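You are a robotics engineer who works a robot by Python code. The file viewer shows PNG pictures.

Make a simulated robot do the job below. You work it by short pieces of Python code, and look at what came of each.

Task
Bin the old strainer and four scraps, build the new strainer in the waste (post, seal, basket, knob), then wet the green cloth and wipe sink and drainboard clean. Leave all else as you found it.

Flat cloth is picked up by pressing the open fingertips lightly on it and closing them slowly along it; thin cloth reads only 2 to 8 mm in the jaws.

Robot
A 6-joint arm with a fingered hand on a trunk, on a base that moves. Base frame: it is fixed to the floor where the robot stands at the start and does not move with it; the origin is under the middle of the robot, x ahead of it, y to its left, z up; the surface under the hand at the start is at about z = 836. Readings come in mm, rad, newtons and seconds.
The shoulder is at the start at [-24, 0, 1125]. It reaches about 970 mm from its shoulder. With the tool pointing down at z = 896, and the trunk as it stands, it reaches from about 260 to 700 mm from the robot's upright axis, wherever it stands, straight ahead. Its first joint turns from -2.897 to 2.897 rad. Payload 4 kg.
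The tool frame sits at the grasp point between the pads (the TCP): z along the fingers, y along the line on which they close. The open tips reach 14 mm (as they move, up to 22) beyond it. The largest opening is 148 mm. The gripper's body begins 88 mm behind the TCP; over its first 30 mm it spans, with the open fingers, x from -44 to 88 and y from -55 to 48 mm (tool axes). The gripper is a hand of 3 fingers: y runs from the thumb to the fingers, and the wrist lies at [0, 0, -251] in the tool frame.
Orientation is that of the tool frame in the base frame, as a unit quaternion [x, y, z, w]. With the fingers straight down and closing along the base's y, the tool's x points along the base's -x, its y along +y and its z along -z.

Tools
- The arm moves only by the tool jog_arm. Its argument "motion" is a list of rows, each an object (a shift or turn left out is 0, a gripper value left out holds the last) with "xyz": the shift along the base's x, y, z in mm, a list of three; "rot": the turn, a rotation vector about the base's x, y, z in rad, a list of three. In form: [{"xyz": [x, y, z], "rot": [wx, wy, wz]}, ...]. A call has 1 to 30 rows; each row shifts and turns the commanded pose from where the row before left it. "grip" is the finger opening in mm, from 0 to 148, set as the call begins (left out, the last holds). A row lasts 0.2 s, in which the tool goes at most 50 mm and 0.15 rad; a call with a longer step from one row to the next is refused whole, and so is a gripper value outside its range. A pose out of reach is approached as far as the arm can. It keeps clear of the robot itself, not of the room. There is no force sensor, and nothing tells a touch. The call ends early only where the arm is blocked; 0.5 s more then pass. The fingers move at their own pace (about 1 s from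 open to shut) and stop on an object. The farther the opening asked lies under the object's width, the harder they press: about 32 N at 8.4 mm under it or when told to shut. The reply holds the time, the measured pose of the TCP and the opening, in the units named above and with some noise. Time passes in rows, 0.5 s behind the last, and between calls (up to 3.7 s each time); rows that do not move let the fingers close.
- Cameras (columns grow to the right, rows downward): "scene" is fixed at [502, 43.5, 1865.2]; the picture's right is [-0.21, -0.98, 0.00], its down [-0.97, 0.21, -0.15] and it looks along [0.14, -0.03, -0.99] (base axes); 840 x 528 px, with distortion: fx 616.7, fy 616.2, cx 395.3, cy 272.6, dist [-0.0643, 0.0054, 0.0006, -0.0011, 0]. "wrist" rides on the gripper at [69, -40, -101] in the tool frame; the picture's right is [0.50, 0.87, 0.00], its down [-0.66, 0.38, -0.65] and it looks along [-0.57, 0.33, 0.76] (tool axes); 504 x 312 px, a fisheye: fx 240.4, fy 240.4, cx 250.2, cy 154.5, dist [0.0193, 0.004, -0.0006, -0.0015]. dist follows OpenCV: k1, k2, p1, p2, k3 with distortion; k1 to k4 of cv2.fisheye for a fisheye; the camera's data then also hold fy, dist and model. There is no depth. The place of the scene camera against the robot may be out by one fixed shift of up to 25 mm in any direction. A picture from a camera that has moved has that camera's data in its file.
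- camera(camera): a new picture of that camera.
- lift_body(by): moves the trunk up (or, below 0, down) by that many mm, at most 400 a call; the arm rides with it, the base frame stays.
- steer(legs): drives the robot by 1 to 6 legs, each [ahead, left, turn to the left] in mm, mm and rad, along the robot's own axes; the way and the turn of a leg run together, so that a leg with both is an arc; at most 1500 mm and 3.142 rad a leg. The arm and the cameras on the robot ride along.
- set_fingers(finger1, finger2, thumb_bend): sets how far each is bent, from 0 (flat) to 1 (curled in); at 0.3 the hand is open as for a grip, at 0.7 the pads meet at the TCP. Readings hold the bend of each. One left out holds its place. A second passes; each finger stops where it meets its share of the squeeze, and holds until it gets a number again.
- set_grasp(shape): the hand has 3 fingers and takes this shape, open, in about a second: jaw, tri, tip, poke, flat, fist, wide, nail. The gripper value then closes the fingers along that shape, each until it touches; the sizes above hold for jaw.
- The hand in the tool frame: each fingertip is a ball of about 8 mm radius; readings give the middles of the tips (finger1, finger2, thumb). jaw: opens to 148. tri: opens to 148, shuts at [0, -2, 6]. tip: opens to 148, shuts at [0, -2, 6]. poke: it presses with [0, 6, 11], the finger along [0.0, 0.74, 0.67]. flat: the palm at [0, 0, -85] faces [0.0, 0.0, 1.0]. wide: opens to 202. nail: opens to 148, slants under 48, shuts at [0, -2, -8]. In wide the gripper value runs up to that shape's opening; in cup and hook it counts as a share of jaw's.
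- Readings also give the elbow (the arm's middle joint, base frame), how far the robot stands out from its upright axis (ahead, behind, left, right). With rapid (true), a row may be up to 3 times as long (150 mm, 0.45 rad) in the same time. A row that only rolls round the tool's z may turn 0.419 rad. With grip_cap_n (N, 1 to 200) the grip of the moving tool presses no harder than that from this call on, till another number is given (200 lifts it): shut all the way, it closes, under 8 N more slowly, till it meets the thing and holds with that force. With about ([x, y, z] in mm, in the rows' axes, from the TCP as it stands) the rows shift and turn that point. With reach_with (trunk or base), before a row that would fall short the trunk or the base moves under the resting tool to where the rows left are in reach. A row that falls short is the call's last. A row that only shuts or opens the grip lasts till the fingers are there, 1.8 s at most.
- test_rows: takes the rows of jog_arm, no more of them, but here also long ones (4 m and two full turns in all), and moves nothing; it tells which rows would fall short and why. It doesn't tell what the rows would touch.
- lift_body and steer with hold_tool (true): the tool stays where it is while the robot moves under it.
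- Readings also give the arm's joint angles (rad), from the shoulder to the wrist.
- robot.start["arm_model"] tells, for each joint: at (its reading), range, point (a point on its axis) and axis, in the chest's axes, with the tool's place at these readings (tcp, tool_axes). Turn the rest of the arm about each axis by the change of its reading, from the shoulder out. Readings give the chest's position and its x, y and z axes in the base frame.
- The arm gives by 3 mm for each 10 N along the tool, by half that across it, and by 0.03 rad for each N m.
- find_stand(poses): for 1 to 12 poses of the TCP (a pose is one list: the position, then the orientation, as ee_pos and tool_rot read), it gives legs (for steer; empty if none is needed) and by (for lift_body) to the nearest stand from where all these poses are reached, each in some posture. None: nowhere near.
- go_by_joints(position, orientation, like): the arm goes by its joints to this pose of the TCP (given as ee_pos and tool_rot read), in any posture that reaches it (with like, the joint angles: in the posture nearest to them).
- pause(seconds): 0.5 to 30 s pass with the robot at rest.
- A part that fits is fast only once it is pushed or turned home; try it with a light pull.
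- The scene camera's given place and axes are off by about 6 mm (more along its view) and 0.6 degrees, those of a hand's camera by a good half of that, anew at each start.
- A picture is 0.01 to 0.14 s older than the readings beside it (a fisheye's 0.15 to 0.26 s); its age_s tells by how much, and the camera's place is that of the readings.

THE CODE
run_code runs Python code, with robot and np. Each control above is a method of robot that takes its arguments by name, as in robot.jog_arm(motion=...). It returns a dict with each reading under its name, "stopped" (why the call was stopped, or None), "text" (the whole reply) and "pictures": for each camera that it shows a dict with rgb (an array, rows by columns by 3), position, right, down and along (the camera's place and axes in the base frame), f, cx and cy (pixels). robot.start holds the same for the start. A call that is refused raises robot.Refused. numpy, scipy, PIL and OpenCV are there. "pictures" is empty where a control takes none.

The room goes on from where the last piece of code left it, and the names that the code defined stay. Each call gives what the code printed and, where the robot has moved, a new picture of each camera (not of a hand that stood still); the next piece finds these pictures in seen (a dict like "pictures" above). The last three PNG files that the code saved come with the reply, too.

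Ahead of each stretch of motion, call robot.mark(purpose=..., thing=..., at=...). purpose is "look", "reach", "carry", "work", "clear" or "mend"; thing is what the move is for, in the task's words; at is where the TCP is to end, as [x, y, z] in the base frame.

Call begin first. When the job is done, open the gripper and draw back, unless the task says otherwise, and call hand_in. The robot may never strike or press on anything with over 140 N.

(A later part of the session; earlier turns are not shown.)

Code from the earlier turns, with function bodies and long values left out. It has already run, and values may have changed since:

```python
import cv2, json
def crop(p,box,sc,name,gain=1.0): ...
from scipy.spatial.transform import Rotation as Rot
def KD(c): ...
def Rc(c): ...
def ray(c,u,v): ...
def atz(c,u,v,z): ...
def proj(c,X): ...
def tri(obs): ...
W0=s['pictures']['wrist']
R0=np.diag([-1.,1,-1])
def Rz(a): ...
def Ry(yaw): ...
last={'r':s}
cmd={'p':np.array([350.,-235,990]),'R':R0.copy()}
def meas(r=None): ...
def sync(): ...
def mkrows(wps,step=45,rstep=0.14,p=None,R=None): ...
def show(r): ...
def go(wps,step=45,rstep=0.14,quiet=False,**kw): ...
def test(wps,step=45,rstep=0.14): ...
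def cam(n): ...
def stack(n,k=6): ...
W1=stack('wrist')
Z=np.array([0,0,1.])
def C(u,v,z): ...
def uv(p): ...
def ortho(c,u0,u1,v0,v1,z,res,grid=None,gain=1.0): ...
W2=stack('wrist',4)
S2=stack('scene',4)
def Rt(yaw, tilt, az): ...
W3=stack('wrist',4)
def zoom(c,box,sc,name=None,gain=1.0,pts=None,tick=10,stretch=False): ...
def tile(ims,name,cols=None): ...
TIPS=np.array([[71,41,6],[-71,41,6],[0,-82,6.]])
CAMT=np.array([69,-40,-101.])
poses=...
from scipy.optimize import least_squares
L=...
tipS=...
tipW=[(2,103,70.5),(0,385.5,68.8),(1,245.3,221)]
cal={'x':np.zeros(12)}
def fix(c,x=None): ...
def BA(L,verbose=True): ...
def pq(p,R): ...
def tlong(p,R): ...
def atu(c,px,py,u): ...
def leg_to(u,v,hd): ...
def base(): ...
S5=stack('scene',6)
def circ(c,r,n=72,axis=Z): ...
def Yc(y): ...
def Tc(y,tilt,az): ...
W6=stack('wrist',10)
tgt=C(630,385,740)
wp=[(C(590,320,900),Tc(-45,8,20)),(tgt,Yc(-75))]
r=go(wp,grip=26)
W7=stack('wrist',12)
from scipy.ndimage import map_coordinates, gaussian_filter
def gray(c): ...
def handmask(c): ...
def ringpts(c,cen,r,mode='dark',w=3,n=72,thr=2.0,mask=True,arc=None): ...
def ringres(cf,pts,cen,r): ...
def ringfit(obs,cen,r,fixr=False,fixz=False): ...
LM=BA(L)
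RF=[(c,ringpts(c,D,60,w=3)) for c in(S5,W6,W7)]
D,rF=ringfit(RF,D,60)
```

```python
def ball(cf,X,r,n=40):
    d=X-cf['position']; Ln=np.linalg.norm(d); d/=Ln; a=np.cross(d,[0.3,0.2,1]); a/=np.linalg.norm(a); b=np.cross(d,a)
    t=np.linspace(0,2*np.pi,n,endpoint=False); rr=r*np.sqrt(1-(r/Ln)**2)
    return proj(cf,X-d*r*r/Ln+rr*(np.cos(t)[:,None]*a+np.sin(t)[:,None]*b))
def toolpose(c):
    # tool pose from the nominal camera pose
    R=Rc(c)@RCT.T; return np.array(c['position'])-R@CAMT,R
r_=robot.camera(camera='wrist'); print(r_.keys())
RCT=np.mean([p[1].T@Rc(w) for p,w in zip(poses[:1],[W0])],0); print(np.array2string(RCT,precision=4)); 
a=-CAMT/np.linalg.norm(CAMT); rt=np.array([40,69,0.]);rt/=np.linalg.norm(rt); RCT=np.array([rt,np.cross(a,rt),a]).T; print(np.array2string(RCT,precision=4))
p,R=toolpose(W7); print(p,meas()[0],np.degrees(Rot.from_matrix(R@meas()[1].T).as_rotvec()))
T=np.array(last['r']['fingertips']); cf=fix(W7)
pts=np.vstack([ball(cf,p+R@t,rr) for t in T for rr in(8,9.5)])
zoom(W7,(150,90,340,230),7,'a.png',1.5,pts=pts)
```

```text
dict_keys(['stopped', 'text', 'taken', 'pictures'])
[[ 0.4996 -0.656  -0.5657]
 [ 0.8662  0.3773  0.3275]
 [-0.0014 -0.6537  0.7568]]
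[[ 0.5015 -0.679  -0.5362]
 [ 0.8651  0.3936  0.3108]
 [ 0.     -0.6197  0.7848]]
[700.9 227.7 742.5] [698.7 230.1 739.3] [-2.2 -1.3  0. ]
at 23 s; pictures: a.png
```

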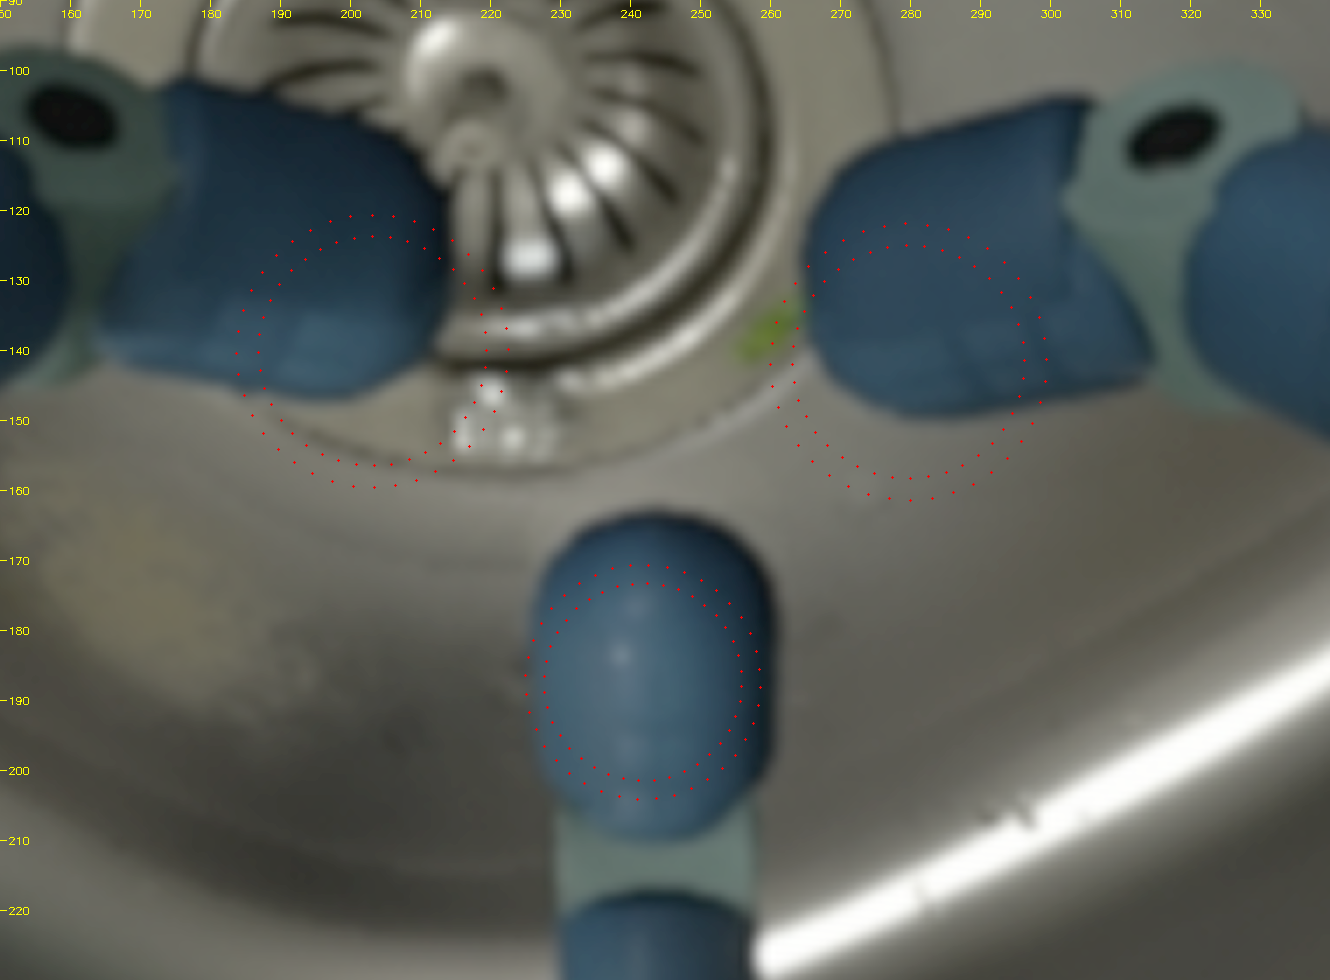

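```python
RCT=meas()[1].T@Rc(W7); print(np.array2string(RCT,precision=4))
a=np.array([-0.5657,0.3275,0.7568]); rt=np.array([0.5,0.866,0]); rt-=a*(rt@a); rt/=np.linalg.norm(rt); RCT=np.array([rt,np.cross(a,rt),a]).T
p,R=toolpose(W7); print(p,meas()[0],np.degrees(Rot.from_matrix(R@meas()[1].T).as_rotvec()))
pts=np.vstack([ball(cf,p+R@t,rr) for t in T for rr in(8,9.5)])
zoom(W7,(150,90,340,230),7,'a.png',1.5,pts=pts)
p,R=toolpose(W6); pts=np.vstack([ball(fix(W6),p+R@t,rr) for t in TIPS for rr in(8,9.5)])
tile([zoom(W6,b,7,gain=1.5,pts=pts) for b in[(70,40,130,100),(215,195,275,255),(360,40,420,100)]],'b.png')
```

```text
[[ 0.5014 -0.6538 -0.5667]
 [ 0.8652  0.38    0.3272]
 [ 0.0014 -0.6543  0.7562]]
[698.6 231.4 738.9] [698.7 230.1 739.3] [-0.1  0.1  0.1]
at 23 s; pictures: a.png, b.png
```

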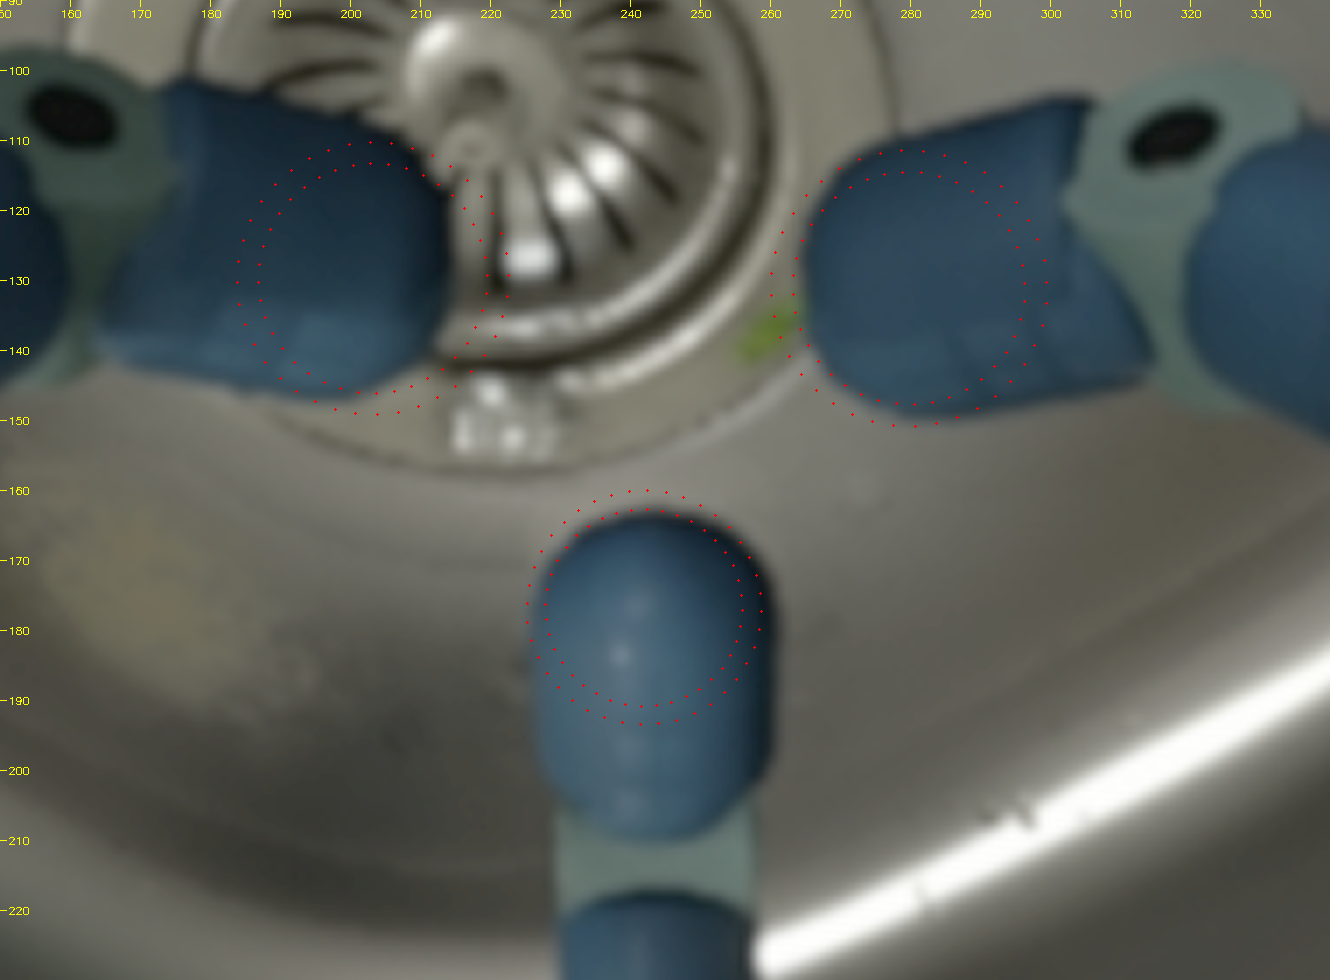

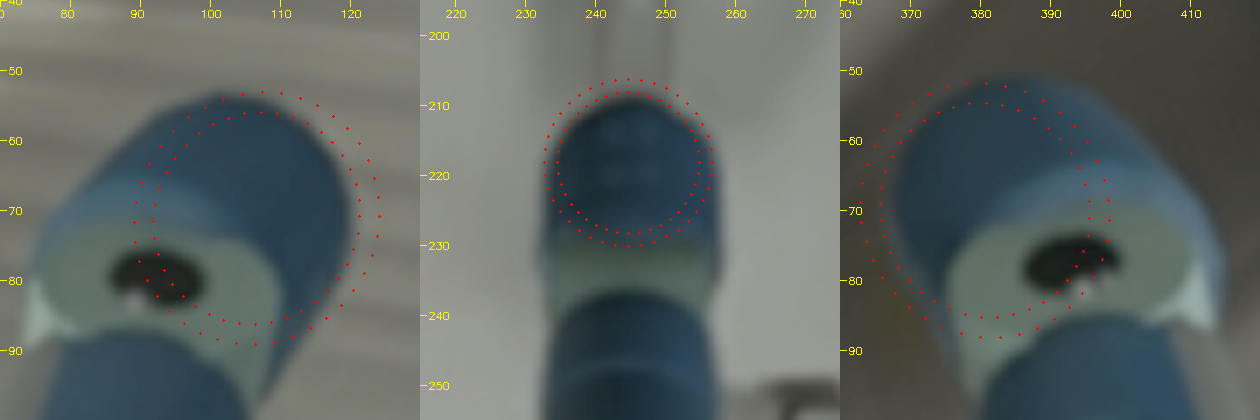

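```python
def zonaxis(cf,u,v,A):
    d=ray(cf,u,v); o=cf['position']; t=((A-o)[:2]@d[:2])/(d[:2]@d[:2]); X=o+d*t; return X[2],np.linalg.norm((X-A)[:2])
D=C(634.5,333.5,639.5)
print('stem top',zonaxis(fix(W7),217.5,111.3,D),'stem base',zonaxis(fix(W7),219,102,D))
tgt=C(620.5,416.5,664)
robot.mark(purpose='reach',thing='scraps',at=list(C(620,416,641)))
r=go([(tgt+[1.5,1,0],Yc(-75))],step=30)
W8=stack('wrist',8)
p,R=toolpose(W8); print(uv(p))
zoom(W8,(150,40,340,200),6,'a.png',1.3,pts=proj(fix(W8),np.array([LM['w3'],C(*uv(p)[:2],644)])))
```

```text
stem top (np.float64(637.1136974195333), np.float64(2.933632561682045)) stem base (np.float64(617.7037620797026), np.float64(2.2685911047146194))
t 24.1 pos [697.1 264.8 662.8] err [-3.4 -0.6 -1.2] rerr [-0.2  0.3  0.1] open 26.0 stopped None 
   q [-0.351, 1.222, 0.0, 1.169, -0.082, 0.632, 0.147] base [120.5, 179.9, -0.23] trunk [-275.0, 42.0] elbow [471.9, 227.2, 1168.2]
[619.7 416.7 661.8]
at 24 s; pictures: scene, wrist, a.png
```

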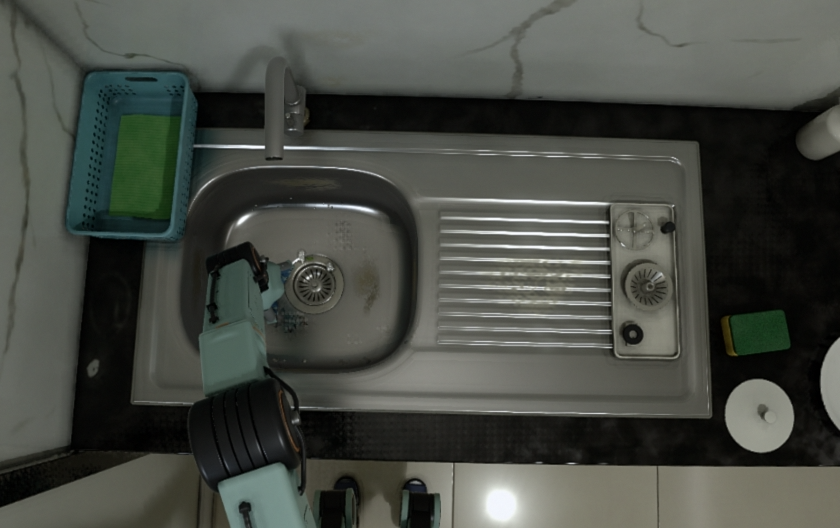

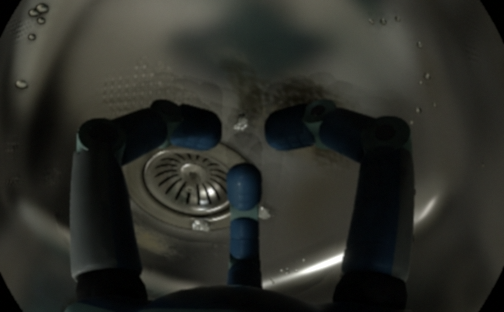

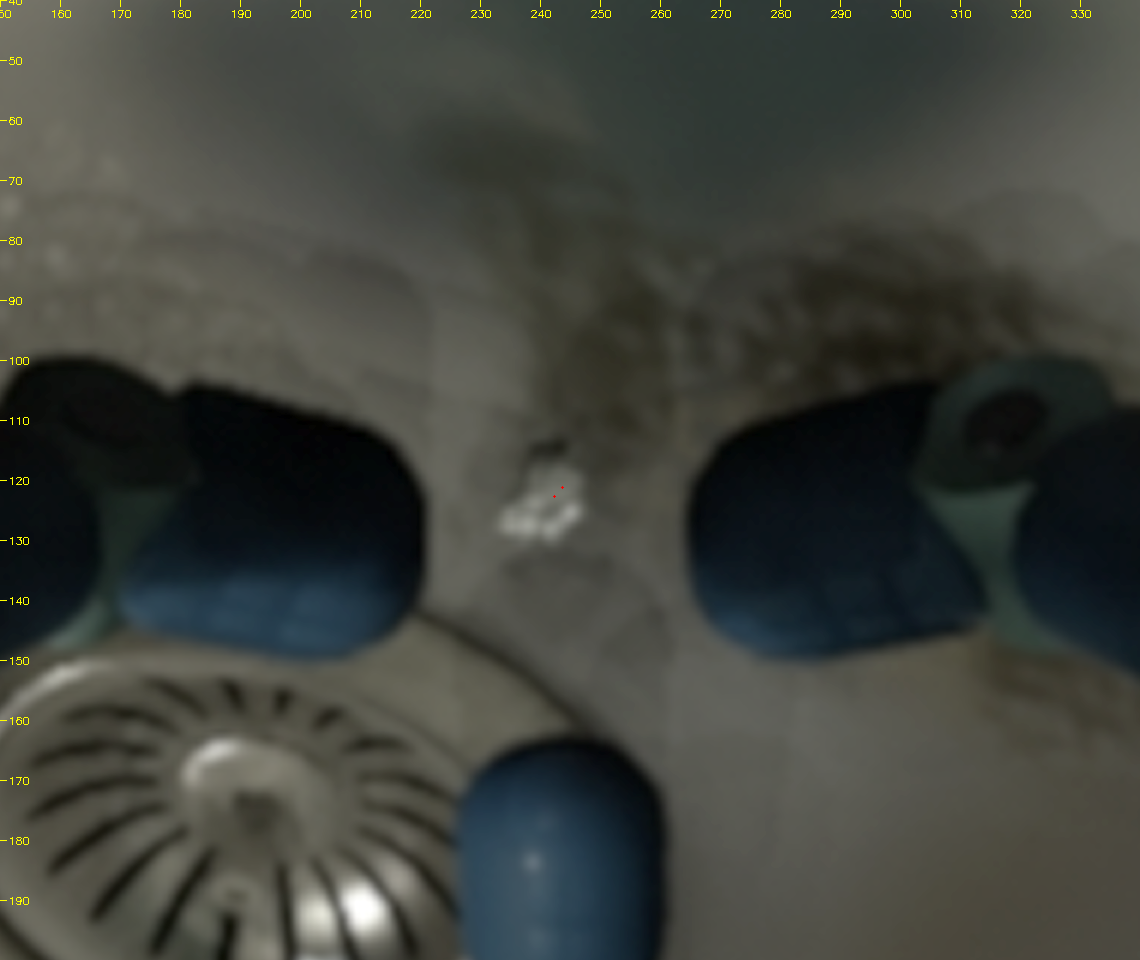

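```python
W8=stack('wrist',12)
tile([zoom(W8,(125,135,285,245),8,gain=1.4,tick=10)],'a.png')
```

```text
at 24 s; pictures: a.png
```

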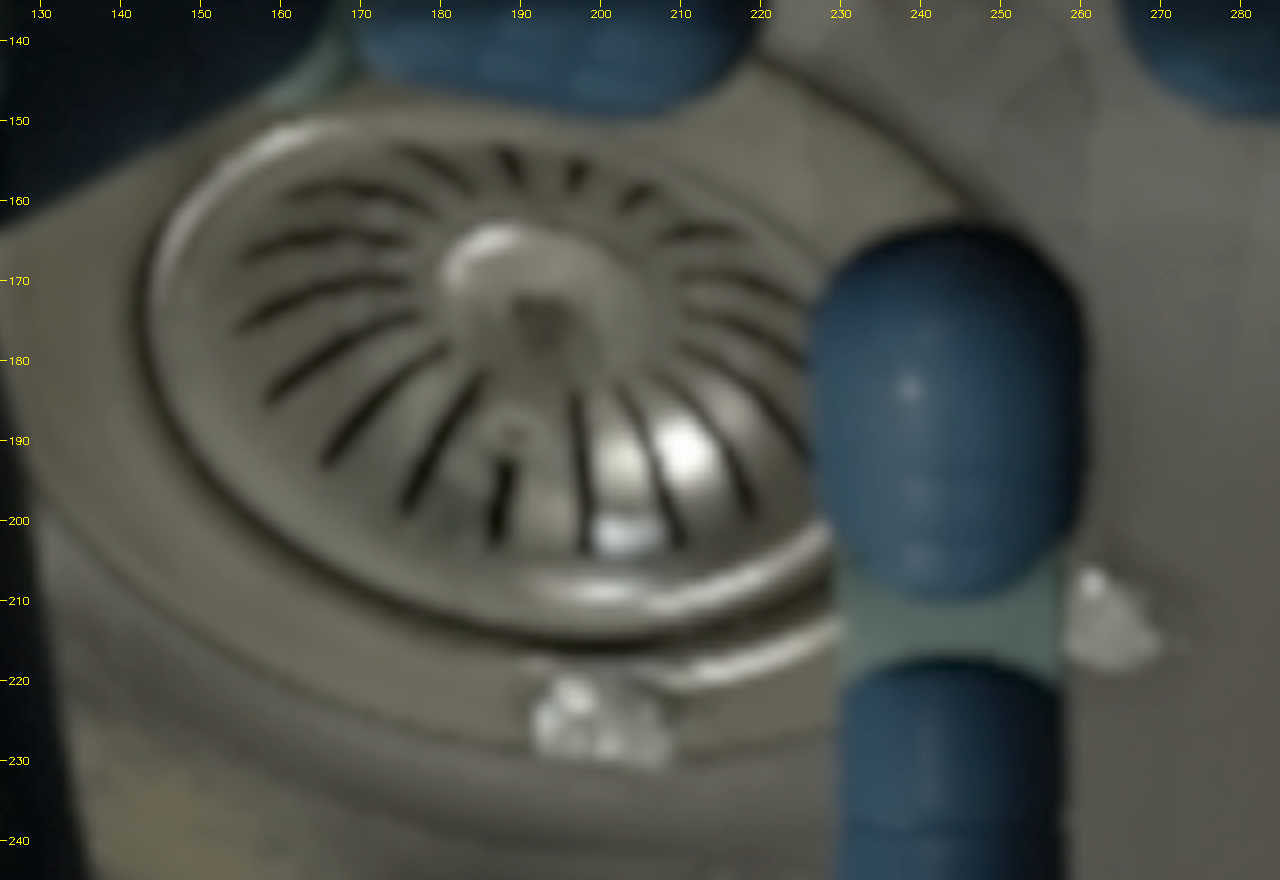

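```python
L['w3'].append((W8,240.7,123.8)); L['w2'].append((W8,199.8,225.3))
L['stem']=[(S5,313.8,284),(W7,217.5,111.3),(W8,189,189)]
L['stemb']=[(W7,219,102.5),(W8,193,175)]
LM=BA(L)
RF=[(c,ringpts(c,D,59.3,w=3,thr=1.5)) for c in(S5,W6,W7,W8)]
D,rF=ringfit(RF,D,59.3); ringfit(RF[2:],D,59.3)
RI=[(c,ringpts(c,D-[0,0,2],41,w=3,thr=3)) for c in(W7,W8)]; ringfit(RI,D,41)
```

```text
[-12.27  -7.77  17.15  -0.3   -0.13  -0.46   2.8    4.     0.02   0.6    0.51   0.09   0.14   2.33] cost 15.533168877839792
FL [533.3 492.  839.6] [407.4 600.4 839.6] [[-0.1, -0.2], [-1.4, 0.0], [1.9, -1.1]]
FR [ 316.  -435.1  834.8] [ 406.7 -351.8  834.8] [[-0.2, 0.2], [0.6, 0.9], [-0.7, -0.1], [0.6, 0.0]]
BR [ 779.1 -540.6  839.1] [ 881.7 -349.1  839.1] [[-0.1, -0.1], [-0.2, -0.3], [-0.1, -0.5]]
speck [603.2 543.4 841.2] [463.7 666.3 841.2] [[-0.0, 0.0], [-0.3, -0.2], [-0.0, 0.3]]
knob [ 638.7 -439.8  854. ] [ 722. -283.  854.] [[0.2, 0.1], [0.1, -0.5], [0.4, -0.1]]
lidk [ 303.8 -515.3  865.9] [ 413.1 -432.7  865.9] [[0.0, 0.0], [0.3, -0.1]]
seal [ 479.1 -334.   848.2] [ 542.5 -216.3  848.2] [[-0.0, -0.2], [0.3, 0.1], [-0.6, 0.4]]
green [748.5 181.3 643. ] [687.7 346.9 643. ] [[0.0, 0.0], [-0.3, -0.4], [0.1, 0.4]]
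boss [ 547.9 -375.   865.5] [ 618.9 -240.5  865.5] [[0.1, 0.0], [0.1, -0.2]]
w3 [697.2 263.8 646.3] [618.9 415.5 646.3] [[0.1, 0.1], [0.1, 0.4], [-0.7, 0.0], [0.5, -0.0]]
w2 [722.9 144.2 642.1] [671.1 304.9 642.1] [[0.1, 0.1], [0.4, -0.5], [0.6, 0.6], [-0.1, -0.1]]
w1 [756.9 196.  639.9] [692.5 363.1 639.9] [[0.0, -0.0], [0.1, -0.0]]
tapface [910.2 143.2 890.5] [853.8 346.5 890.5] [[-0.0, 0.0], [-0.2, -0.0]]
levtip [917.5 141.6 946.2] [861.3 346.7 946.2] [[0.1, -0.0], [0.3, 0.0]]
spout [ 805.7  157.7 1072.2] [ 748.7  336.9 1072.2] [[-0.1, 0.1], [-0.7, -0.0]]
stem [696.2 181.9 637.4] [636.6 335.5 637.4] [[0.1, 0.0], [-0.0, -0.5], [0.1, 0.3]]
stemb [696.2 182.2 620.8] [636.5 335.8 620.8] [[0.5, 0.2], [-0.4, -0.1]]
[-0.4 -0.7 -0.2 -0.2 -0.1 -0.4  0.3 -1.1  1.1  0.1 -0.4  0.2  0.3  0.8 -0.3 -0.  -0.3  0.4 -0.3 -0.  -0.8 -0.5  1.1 -0.5 -0.2 -0.8  0.8  1.1  0.   1.7  1.4
  0.2  0.1  1.2]
ring [635.3 335.1 639.8] r 59.2 rms 0.77 [72, 37, 44, 21]
ring [635.4 335.  639.6] r 59.1 rms 0.52 [44, 21]
ring [636.3 334.3 634. ] r 41.46 rms 0.73 [51, 29]
at 24 s; pictures: none, as the robot has not moved
```

```python
def here(k=6):
    c=stack('wrist',k); p,R=toolpose(c); return p,R,c
def rel(tp,p): return cmd['p']+(np.array(tp)-p)
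p,R=toolpose(W8); print(uv(p))
T3=C(619,415.5,641)
r=go([(rel(T3+[0,0,5],p),None,15),(rel(T3,p),None,4)])
print(r['fingertips'])
p,R,W9=here(); print(uv(p))
zoom(W9,(170,90,320,220),7,'a.png',1.4)
```

```text
[619.7 416.7 661.8]
t 25.3 pos [699.4 264.8 648. ] err [-0.2  0.4  4.8] rerr [ 0.3 -0.2  0.3] open 26.6 stopped None 
   q [-0.347, 1.26, 0.0, 1.143, -0.072, 0.613, 0.136] base [120.5, 179.9, -0.23] trunk [-275.0, 42.0] elbow [471.1, 227.8, 1159.7]
[[16.8, 10.1, -10.0], [-18.5, 9.8, -7.7], [-0.2, -20.4, -9.9]]
[619.2 415.6 646.6]
at 25 s; pictures: scene, wrist, a.png
```

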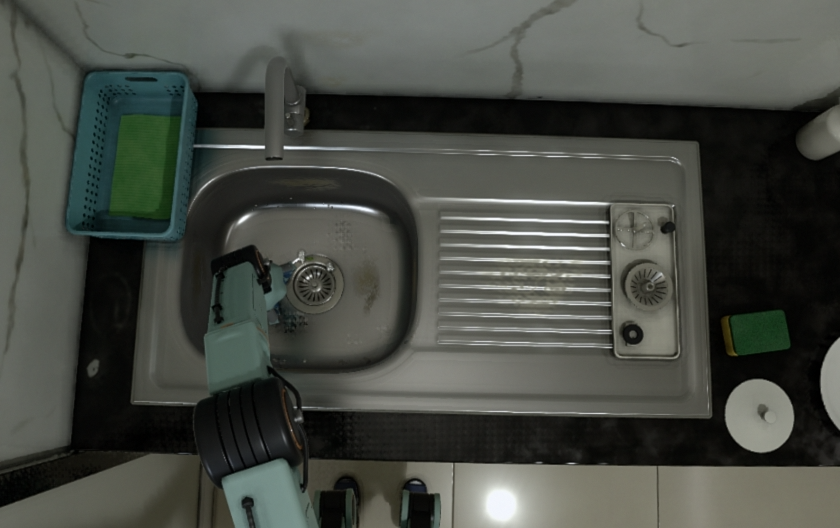

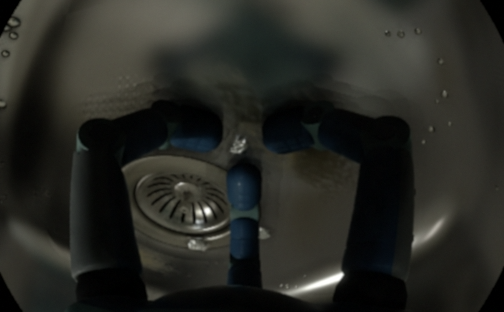

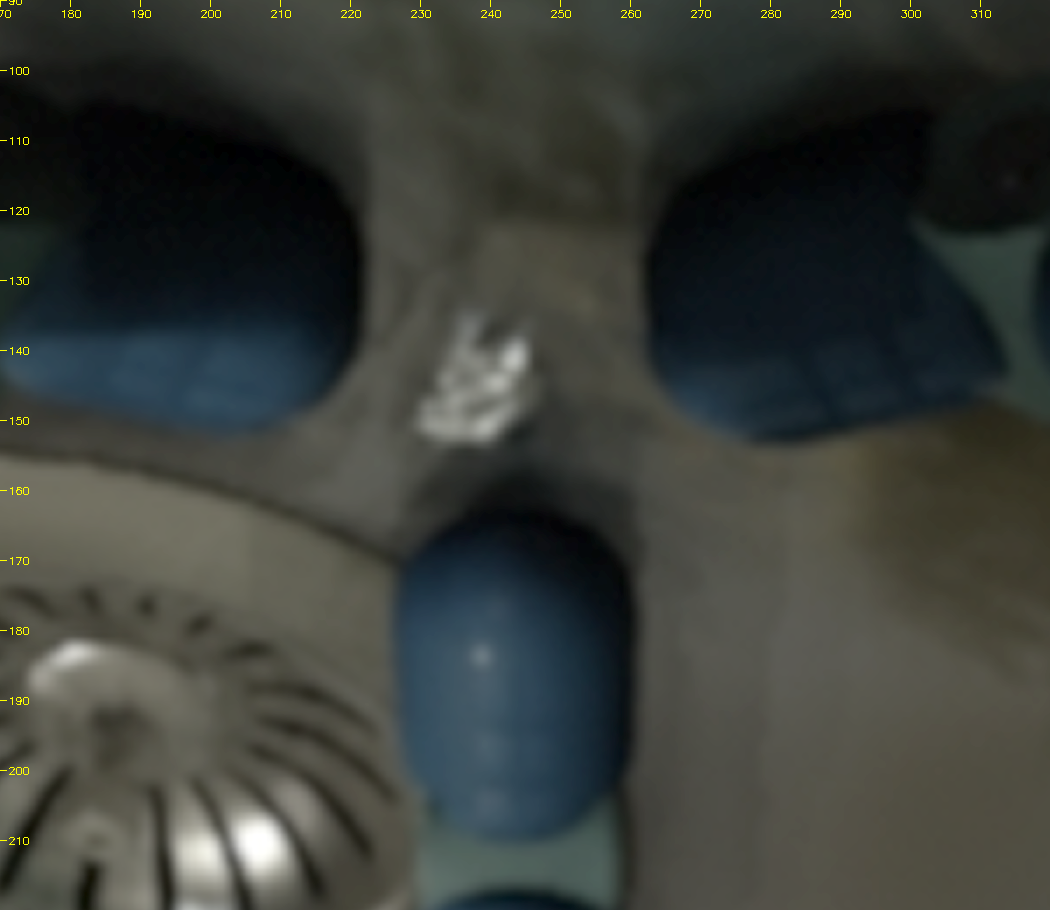

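```python
def hold(n=1,**kw):
    r=robot.jog_arm(motion=[{}]*n,**kw); last['r']=r; return r
def dz(d): return cmd['p']+[0,0,d]
r=go([(dz(3.5),None)],grip=26,grip_cap_n=5); print(r['fingertips'])
r=hold(1,grip=0); show(r); print(r['fingertips'])
a=cam('wrist')
robot.mark(purpose='carry',thing='scraps',at=list(C(622,352,660)))
r=go([(dz(16),None)],step=8); print(r['fingertips'])
b=stack('wrist',4)
tile([zoom(x,(190,90,300,220),6,gain=1.5) for x in(a,b)],'a.png')
```

```text
t 26.0 pos [698.6 262.7 648.7] err [-1.  -1.7  2. ] rerr [ 0.3 -0.2  0.3] open 25.6 stopped None 
   q [-0.347, 1.253, 0.0, 1.152, -0.072, 0.609, 0.136] base [120.5, 179.9, -0.23] trunk [-275.0, 42.0] elbow [471.9, 223.5, 1162.8]
[[17.1, 10.0, -9.4], [-18.5, 9.8, -7.7], [-0.4, -21.2, -7.3]]
t 26.7 pos [697.9 264.9 648.6] err [-1.7  0.5  1.9] rerr [ 0.2 -0.1  0.3] open 10.8 stopped None 
   q [-0.347, 1.255, 0.0, 1.15, -0.075, 0.613, 0.14] base [120.5, 179.9, -0.23] trunk [-275.0, 42.0] elbow [467.9, 225.8, 1158.4]
[[10.7, 7.0, -9.0], [-11.1, 5.7, -8.5], [-0.1, -12.7, -7.9]]
t 27.5 pos [696.7 265.2 661.5] err [-2.9  0.8 -1.2] rerr [-0.1  0.1  0.3] open 5.3 stopped None 
   q [-0.349, 1.218, 0.0, 1.183, -0.079, 0.616, 0.143] base [120.5, 179.9, -0.23] trunk [-275.0, 42.0] elbow [467.9, 225.2, 1171.9]
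[[9.3, 4.8, -9.7], [-7.6, 5.1, -8.0], [0.4, -11.3, -8.8]]
at 28 s; pictures: scene, wrist, a.png
```

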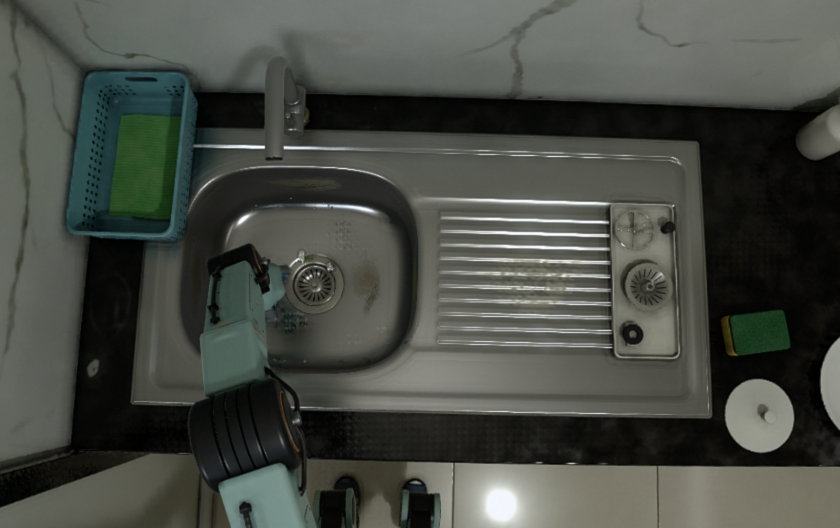

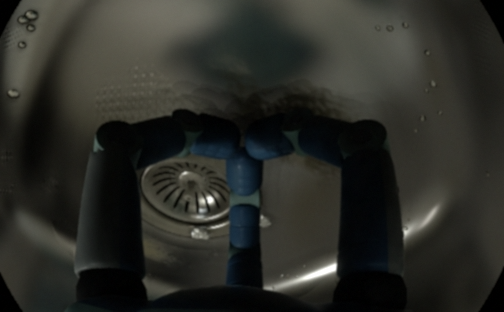

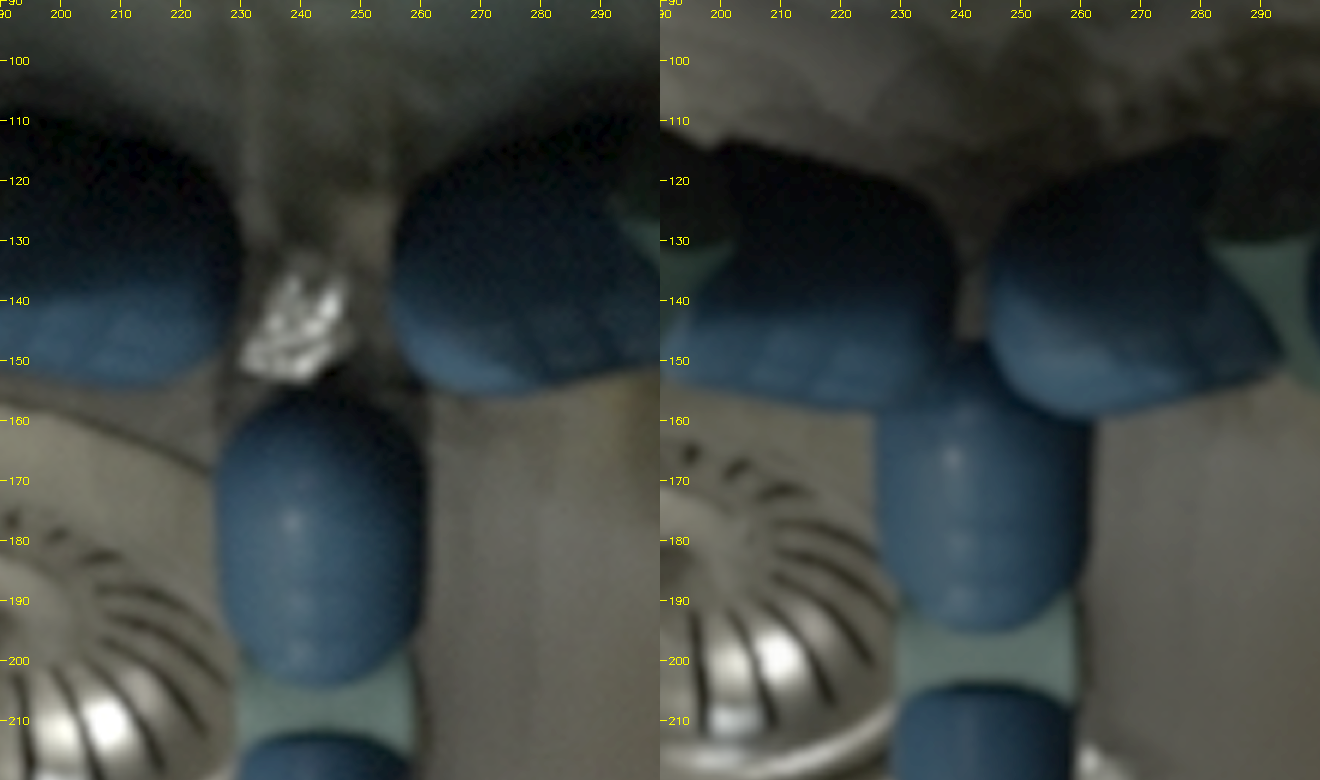

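```python
b=stack('wrist',12); sc_=stack('scene',6)
zoom(b,(60,0,450,280),3.6,'a.png',1.7,tick=20)
zoom(sc_,(200,200,420,370),5,'b.png',1.4)
r=robot.pause(seconds=0.5); last['r']=r; print(r['opening'],r['fingertips'],r['bend'])
```

```text
5.5 [[9.3, 4.8, -9.7], [-7.6, 5.1, -8.0], [0.4, -11.3, -8.8]] [0.74, 0.74, 0.62]
at 28 s; pictures: scene, wrist, a.png, b.png
```

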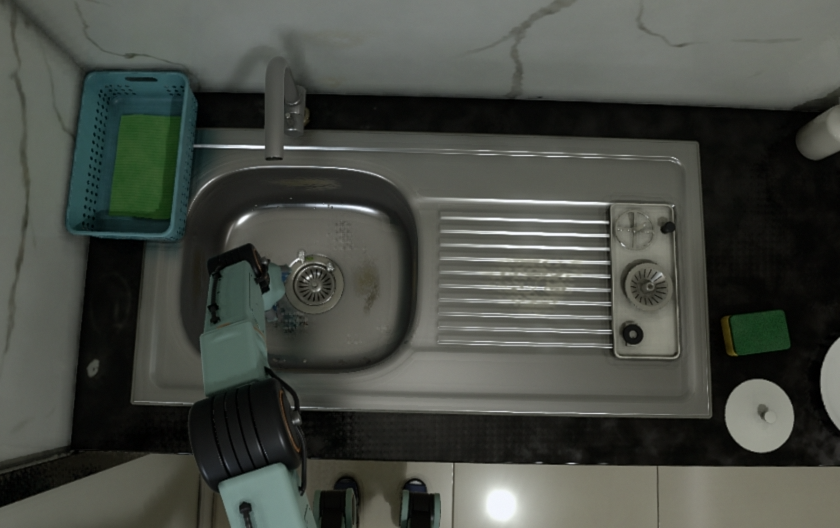

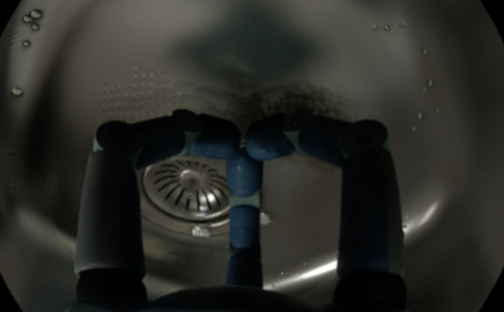

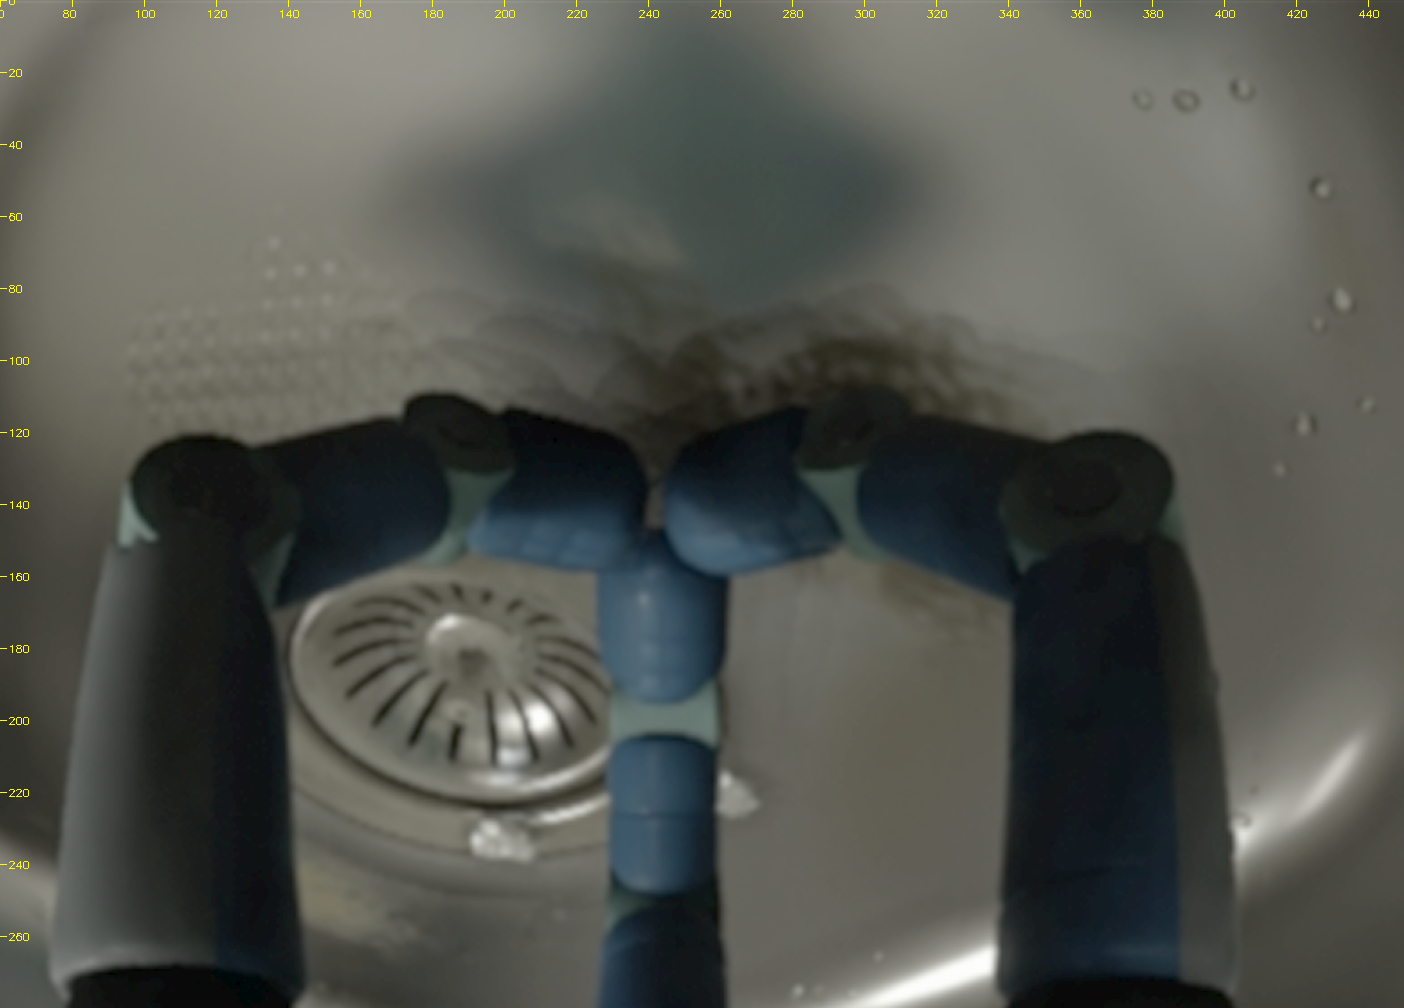

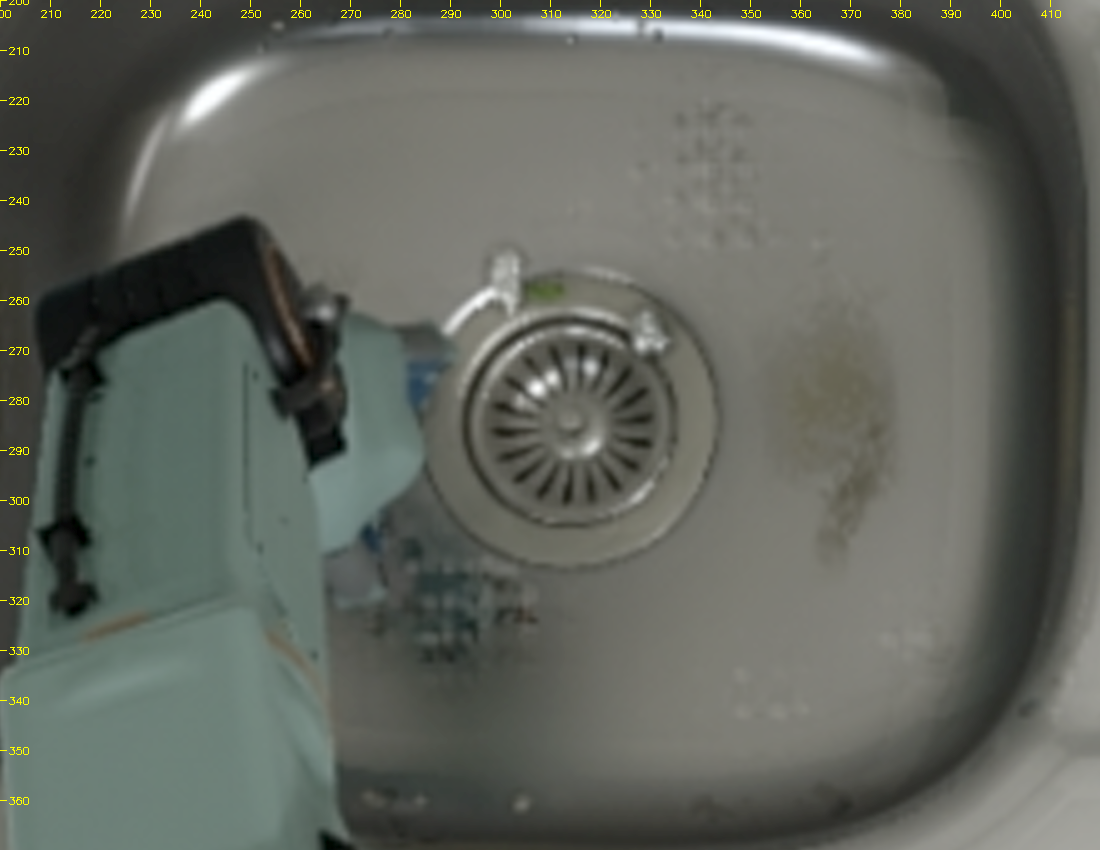

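```python
b=stack('wrist',12)
zoom(b,(180,90,310,210),9,'a.png',2.0,tick=10)
```

```text
at 28 s; pictures: a.png
```

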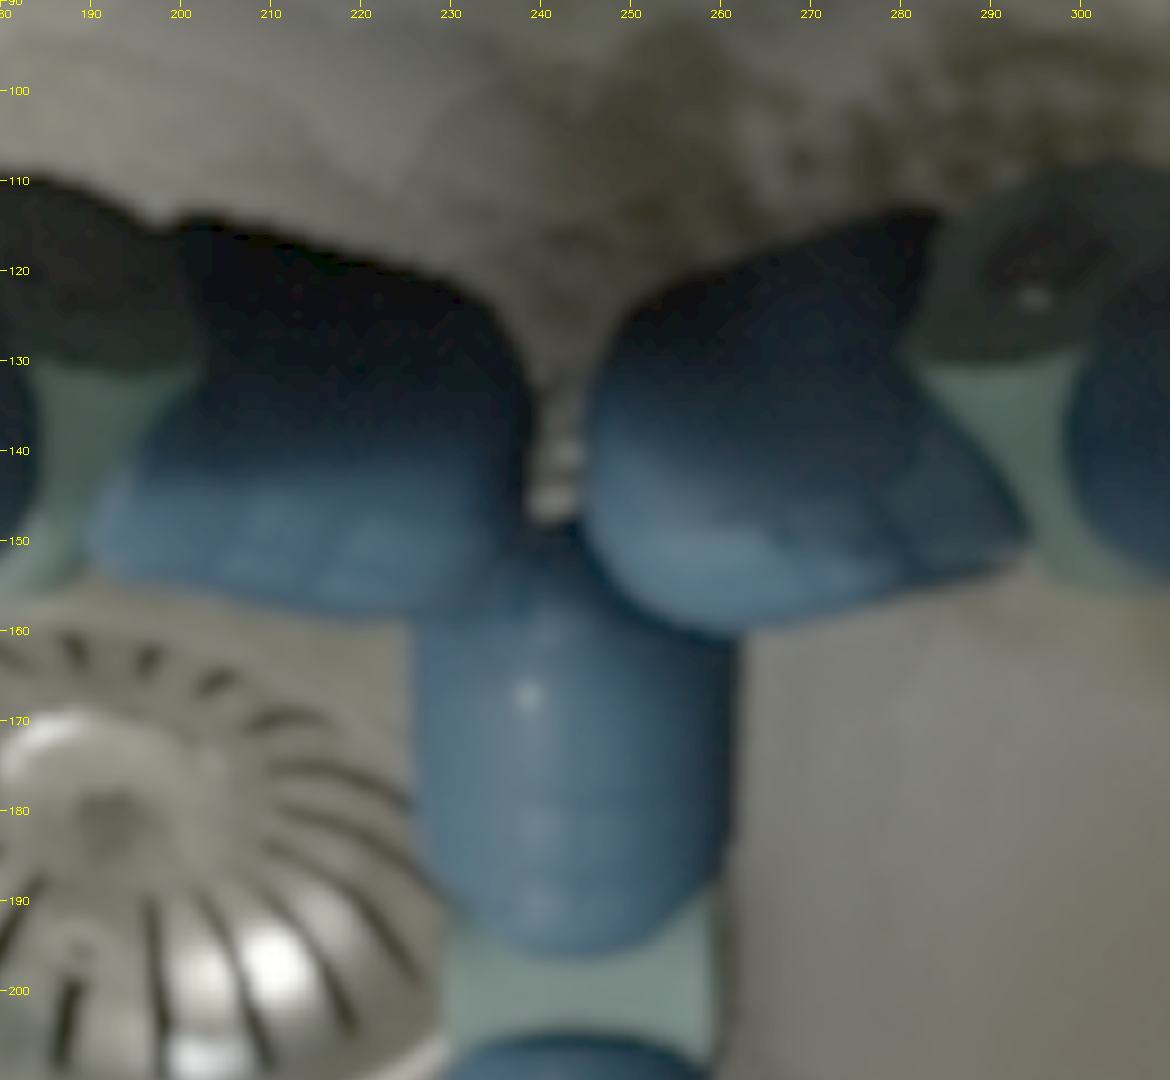

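```python
W10=b
for c in(W8,W10,W9): print(uv(toolpose(c)[0]),proj(fix(c),LM['stem']),proj(fix(c),LM['w2']))
tile([zoom(W10,(170,170,220,250),8,gain=1.4,tick=5),zoom(W9,(170,180,220,260),8,gain=1.6,tick=5),zoom(W8,(170,170,220,250),8,gain=1.4,tick=5)],'a.png')
```

```text
[619.7 416.7 661.8] [189.1 189.3] [199.7 225.2]
[618.3 416.  661.6] [190.7 190.2] [201.1 225.9]
[619.2 415.6 646.6] [186.8 204.4] [198.5 239.5]
at 28 s; pictures: a.png
```

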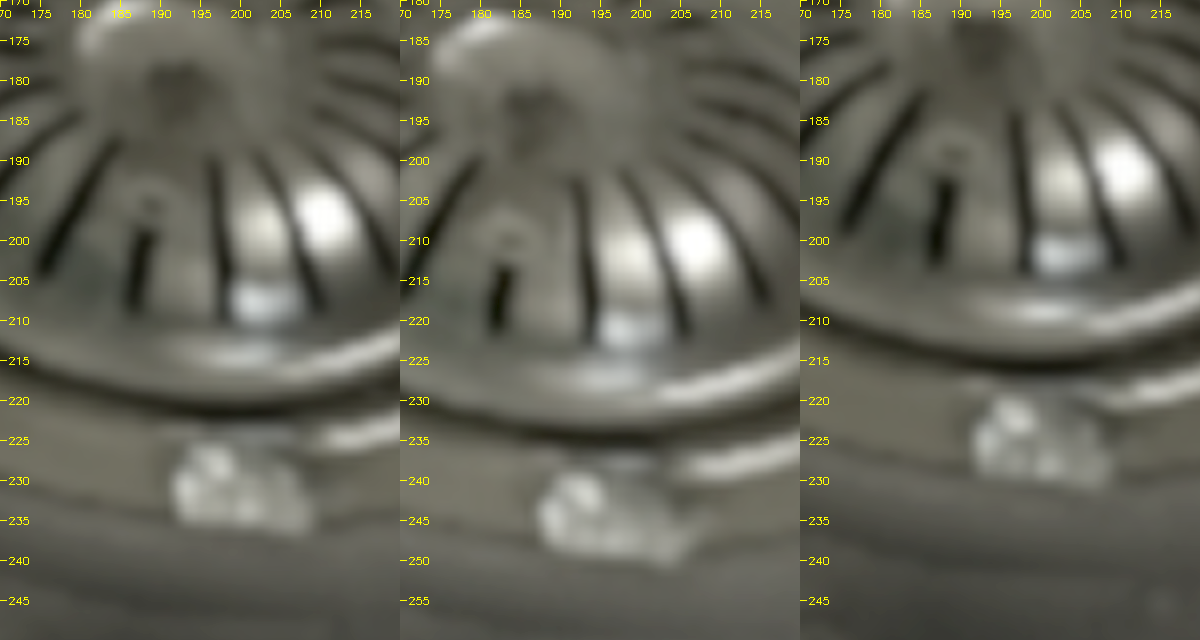

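```python
def Co(u,v,z): a=np.radians(-13.6); return np.array([u*np.cos(a)-v*np.sin(a),u*np.sin(a)+v*np.cos(a),z])
def setlag(c,p0,R0_,p1,R1,step=45):
    rows,_,_=mkrows([(p1,R1)],step,0.14,np.array(p0,float),R0_); c['lag']=(np.array(rows[-1]['xyz']),np.array(rows[-1]['rot']),np.array(p1,float))
setlag(W1,[350,-235,990],R0,[450,-260,1080],Ry(-130))
setlag(W2,[450,-260,1080],Ry(-130),Co(240,190,1000),Ry(-44))
setlag(W3,Co(240,190,1000),Ry(-44),Co(330,90,1120),Rt(-145,32,-115))
setlag(W6,C(450,20,1060),Tc(-100,10,-40),C(520,210,1000),Tc(-10,28,20))
setlag(W7,C(590,320,900),Tc(-45,8,20),C(630,385,740),Yc(-75))
setlag(W8,C(630,385,740),Yc(-75),C(622,418,664),Yc(-75),30)
def fix(c,x=None,lag=True):
    x=cal['x'] if x is None else x
    if c.get('fixed'): return c
    d=dict(c); R=Rc(c); k=6 if c['model']=='fisheye' else 0; pos=np.array(c['position'],float)
    if lag and 'lag' in c:
        dp,dr,tp=c['lag']; Q=Rot.from_rotvec(-x[12]*dr).as_matrix(); pos=tp-x[12]*dp+Q@(pos-tp); R=Q@R
    d['position']=pos+R@x[k:k+3]
    Rn=R@Rot.from_rotvec(np.radians(x[k+3:k+6])).as_matrix()
    d['right'],d['down'],d['along']=Rn.T; d['fixed']=True
    return d
cal['x']=np.r_[cal['x'][:12],0.15]
Tn=np.array([[18.7,10,-8.7],[-18.5,9.8,-7.7],[0.1,-22.2,-7.3]])
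def BA(L,verbose=True,only=None):
    names=list(L); X0=np.array([tri([(fix(c),u,v) for c,u,v in L[n]])[0] for n in names])
    pt,Rt_=toolpose(W0)
    def res(z):
        x=z[:13]; to=z[13:15]; X=z[15:].reshape(-1,3); r=[]; cache={}
        def F(c):
            if id(c) not in cache: cache[id(c)]=fix(c,x)
            return cache[id(c)]
        for n,Xi in zip(names,X):
            for c,u,v in L[n]: r+=list((proj(F(c),Xi)-[u,v])/((1.2 if 'lag' in c else 0.7) if c['model']=='fisheye' else 0.5))
            if n in('FL','FR','BR'): r.append((Xi[2]-836)/3)
        T=TIPS.copy(); T[:,2]+=to[0]; T[:,:2]*=1+to[1]/82
        for i,k,u,v in tipS: r+=list((proj(F(S2),poses[i][0]+poses[i][1]@T[k])-[u,v])/(1.0 if i==0 else 1.5))
        for k,u,v in tipW: r+=list((proj(F(W0),pt+Rt_@T[k])-[u,v])/1.0)
        r+=list(x[:3]/15)+list(x[3:6]/0.6)+list(x[6:9]/3.5)+list(x[9:12]/0.35)+list(to/2)+[(x[12]-.15)/.1]
        return np.array(r)
    o=least_squares(res,np.r_[cal['x'],0,0,X0.ravel()],loss='soft_l1')
    cal['x']=o.x[:13]; LM=dict(zip(names,o.x[15:].reshape(-1,3)))
    if verbose:
        print(np.array2string(o.x[:15],precision=2),'cost',o.cost)
        for n in (only or names): print(n,uv(LM[n]),[np.round(proj(fix(c),LM[n])-[u,v],1).tolist() for c,u,v in L[n]])
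    return LM
L['stem']+=[(W10,188.8,194.8)]; L['w2']+=[(W10,199.8,231.2)]; L['stemb']+=[(W10,192.8,181)]
LM=BA(L)
RF=[(c,ringpts(c,D,59.3,w=4,thr=1.5)) for c in(S5,W6,W7,W8,W10)]
D,rF=ringfit(RF,D,59.3)
```

```text
[-10.76  -6.45  20.74  -0.23  -0.16  -0.43   2.26   2.43   1.09   0.38   0.61   0.06   0.05   0.7    2.25] cost 21.26899974352928
FL [408.6 597.4 840.9] [[-0.1, -0.3], [-0.6, -0.5], [2.5, -1.4]]
FR [ 407.4 -351.   834.5] [[-0.0, 0.1], [0.1, 0.2], [0.2, 0.7], [0.1, 0.1]]
BR [ 880.9 -348.2  838.7] [[-0.3, -0.1], [-0.4, -0.4], [-1.1, 0.4]]
speck [464.9 662.7 843.1] [[0.1, -0.1], [0.5, -0.6], [0.6, 0.2]]
knob [ 721.9 -282.3  853.2] [[-0.0, -0.1], [-0.3, -0.3], [-0.2, 0.5]]
lidk [ 413.9 -430.4  866.7] [[-0.0, -0.0], [-0.3, 0.1]]
seal [ 542.6 -216.   847.4] [[0.0, -0.1], [0.1, 0.0], [-0.6, 0.1]]
green [687.5 344.9 646. ] [[0.1, 0.0], [0.6, -0.6], [0.1, 0.6]]
boss [ 618.7 -239.7  865.6] [[0.0, 0.0], [0.1, -0.1]]
w3 [619.2 414.4 645.3] [[0.0, 0.3], [0.2, -0.5], [-0.1, 0.3], [0.5, 0.2]]
w2 [671.3 303.7 645.1] [[-0.0, 0.0], [0.5, -0.2], [0.0, 2.0], [-0.8, 2.6], [0.2, -1.1]]
w1 [692.4 361.3 642.3] [[0.0, -0.0], [0.2, -0.0]]
tapface [852.9 344.7 891.2] [[0.0, -0.0], [0.3, 0.0]]
levtip [860.3 344.8 946.7] [[0.1, -0.0], [0.8, 0.0]]
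spout [ 748.1  335.  1071.9] [[-0.0, 0.0], [-0.2, -0.0]]
stem [636.6 334.3 639.7] [[-0.0, 0.1], [-0.5, 0.4], [-0.8, 2.8], [0.5, -0.5]]
stemb [635.4 337.7 627.3] [[0.8, 0.2], [-1.0, 3.1], [0.1, -0.6]]
ring [635.7 333.9 639.6] r 59.32 rms 1.07 [71, 38, 43, 21, 8]
at 28 s; pictures: none, as the robot has not moved
```

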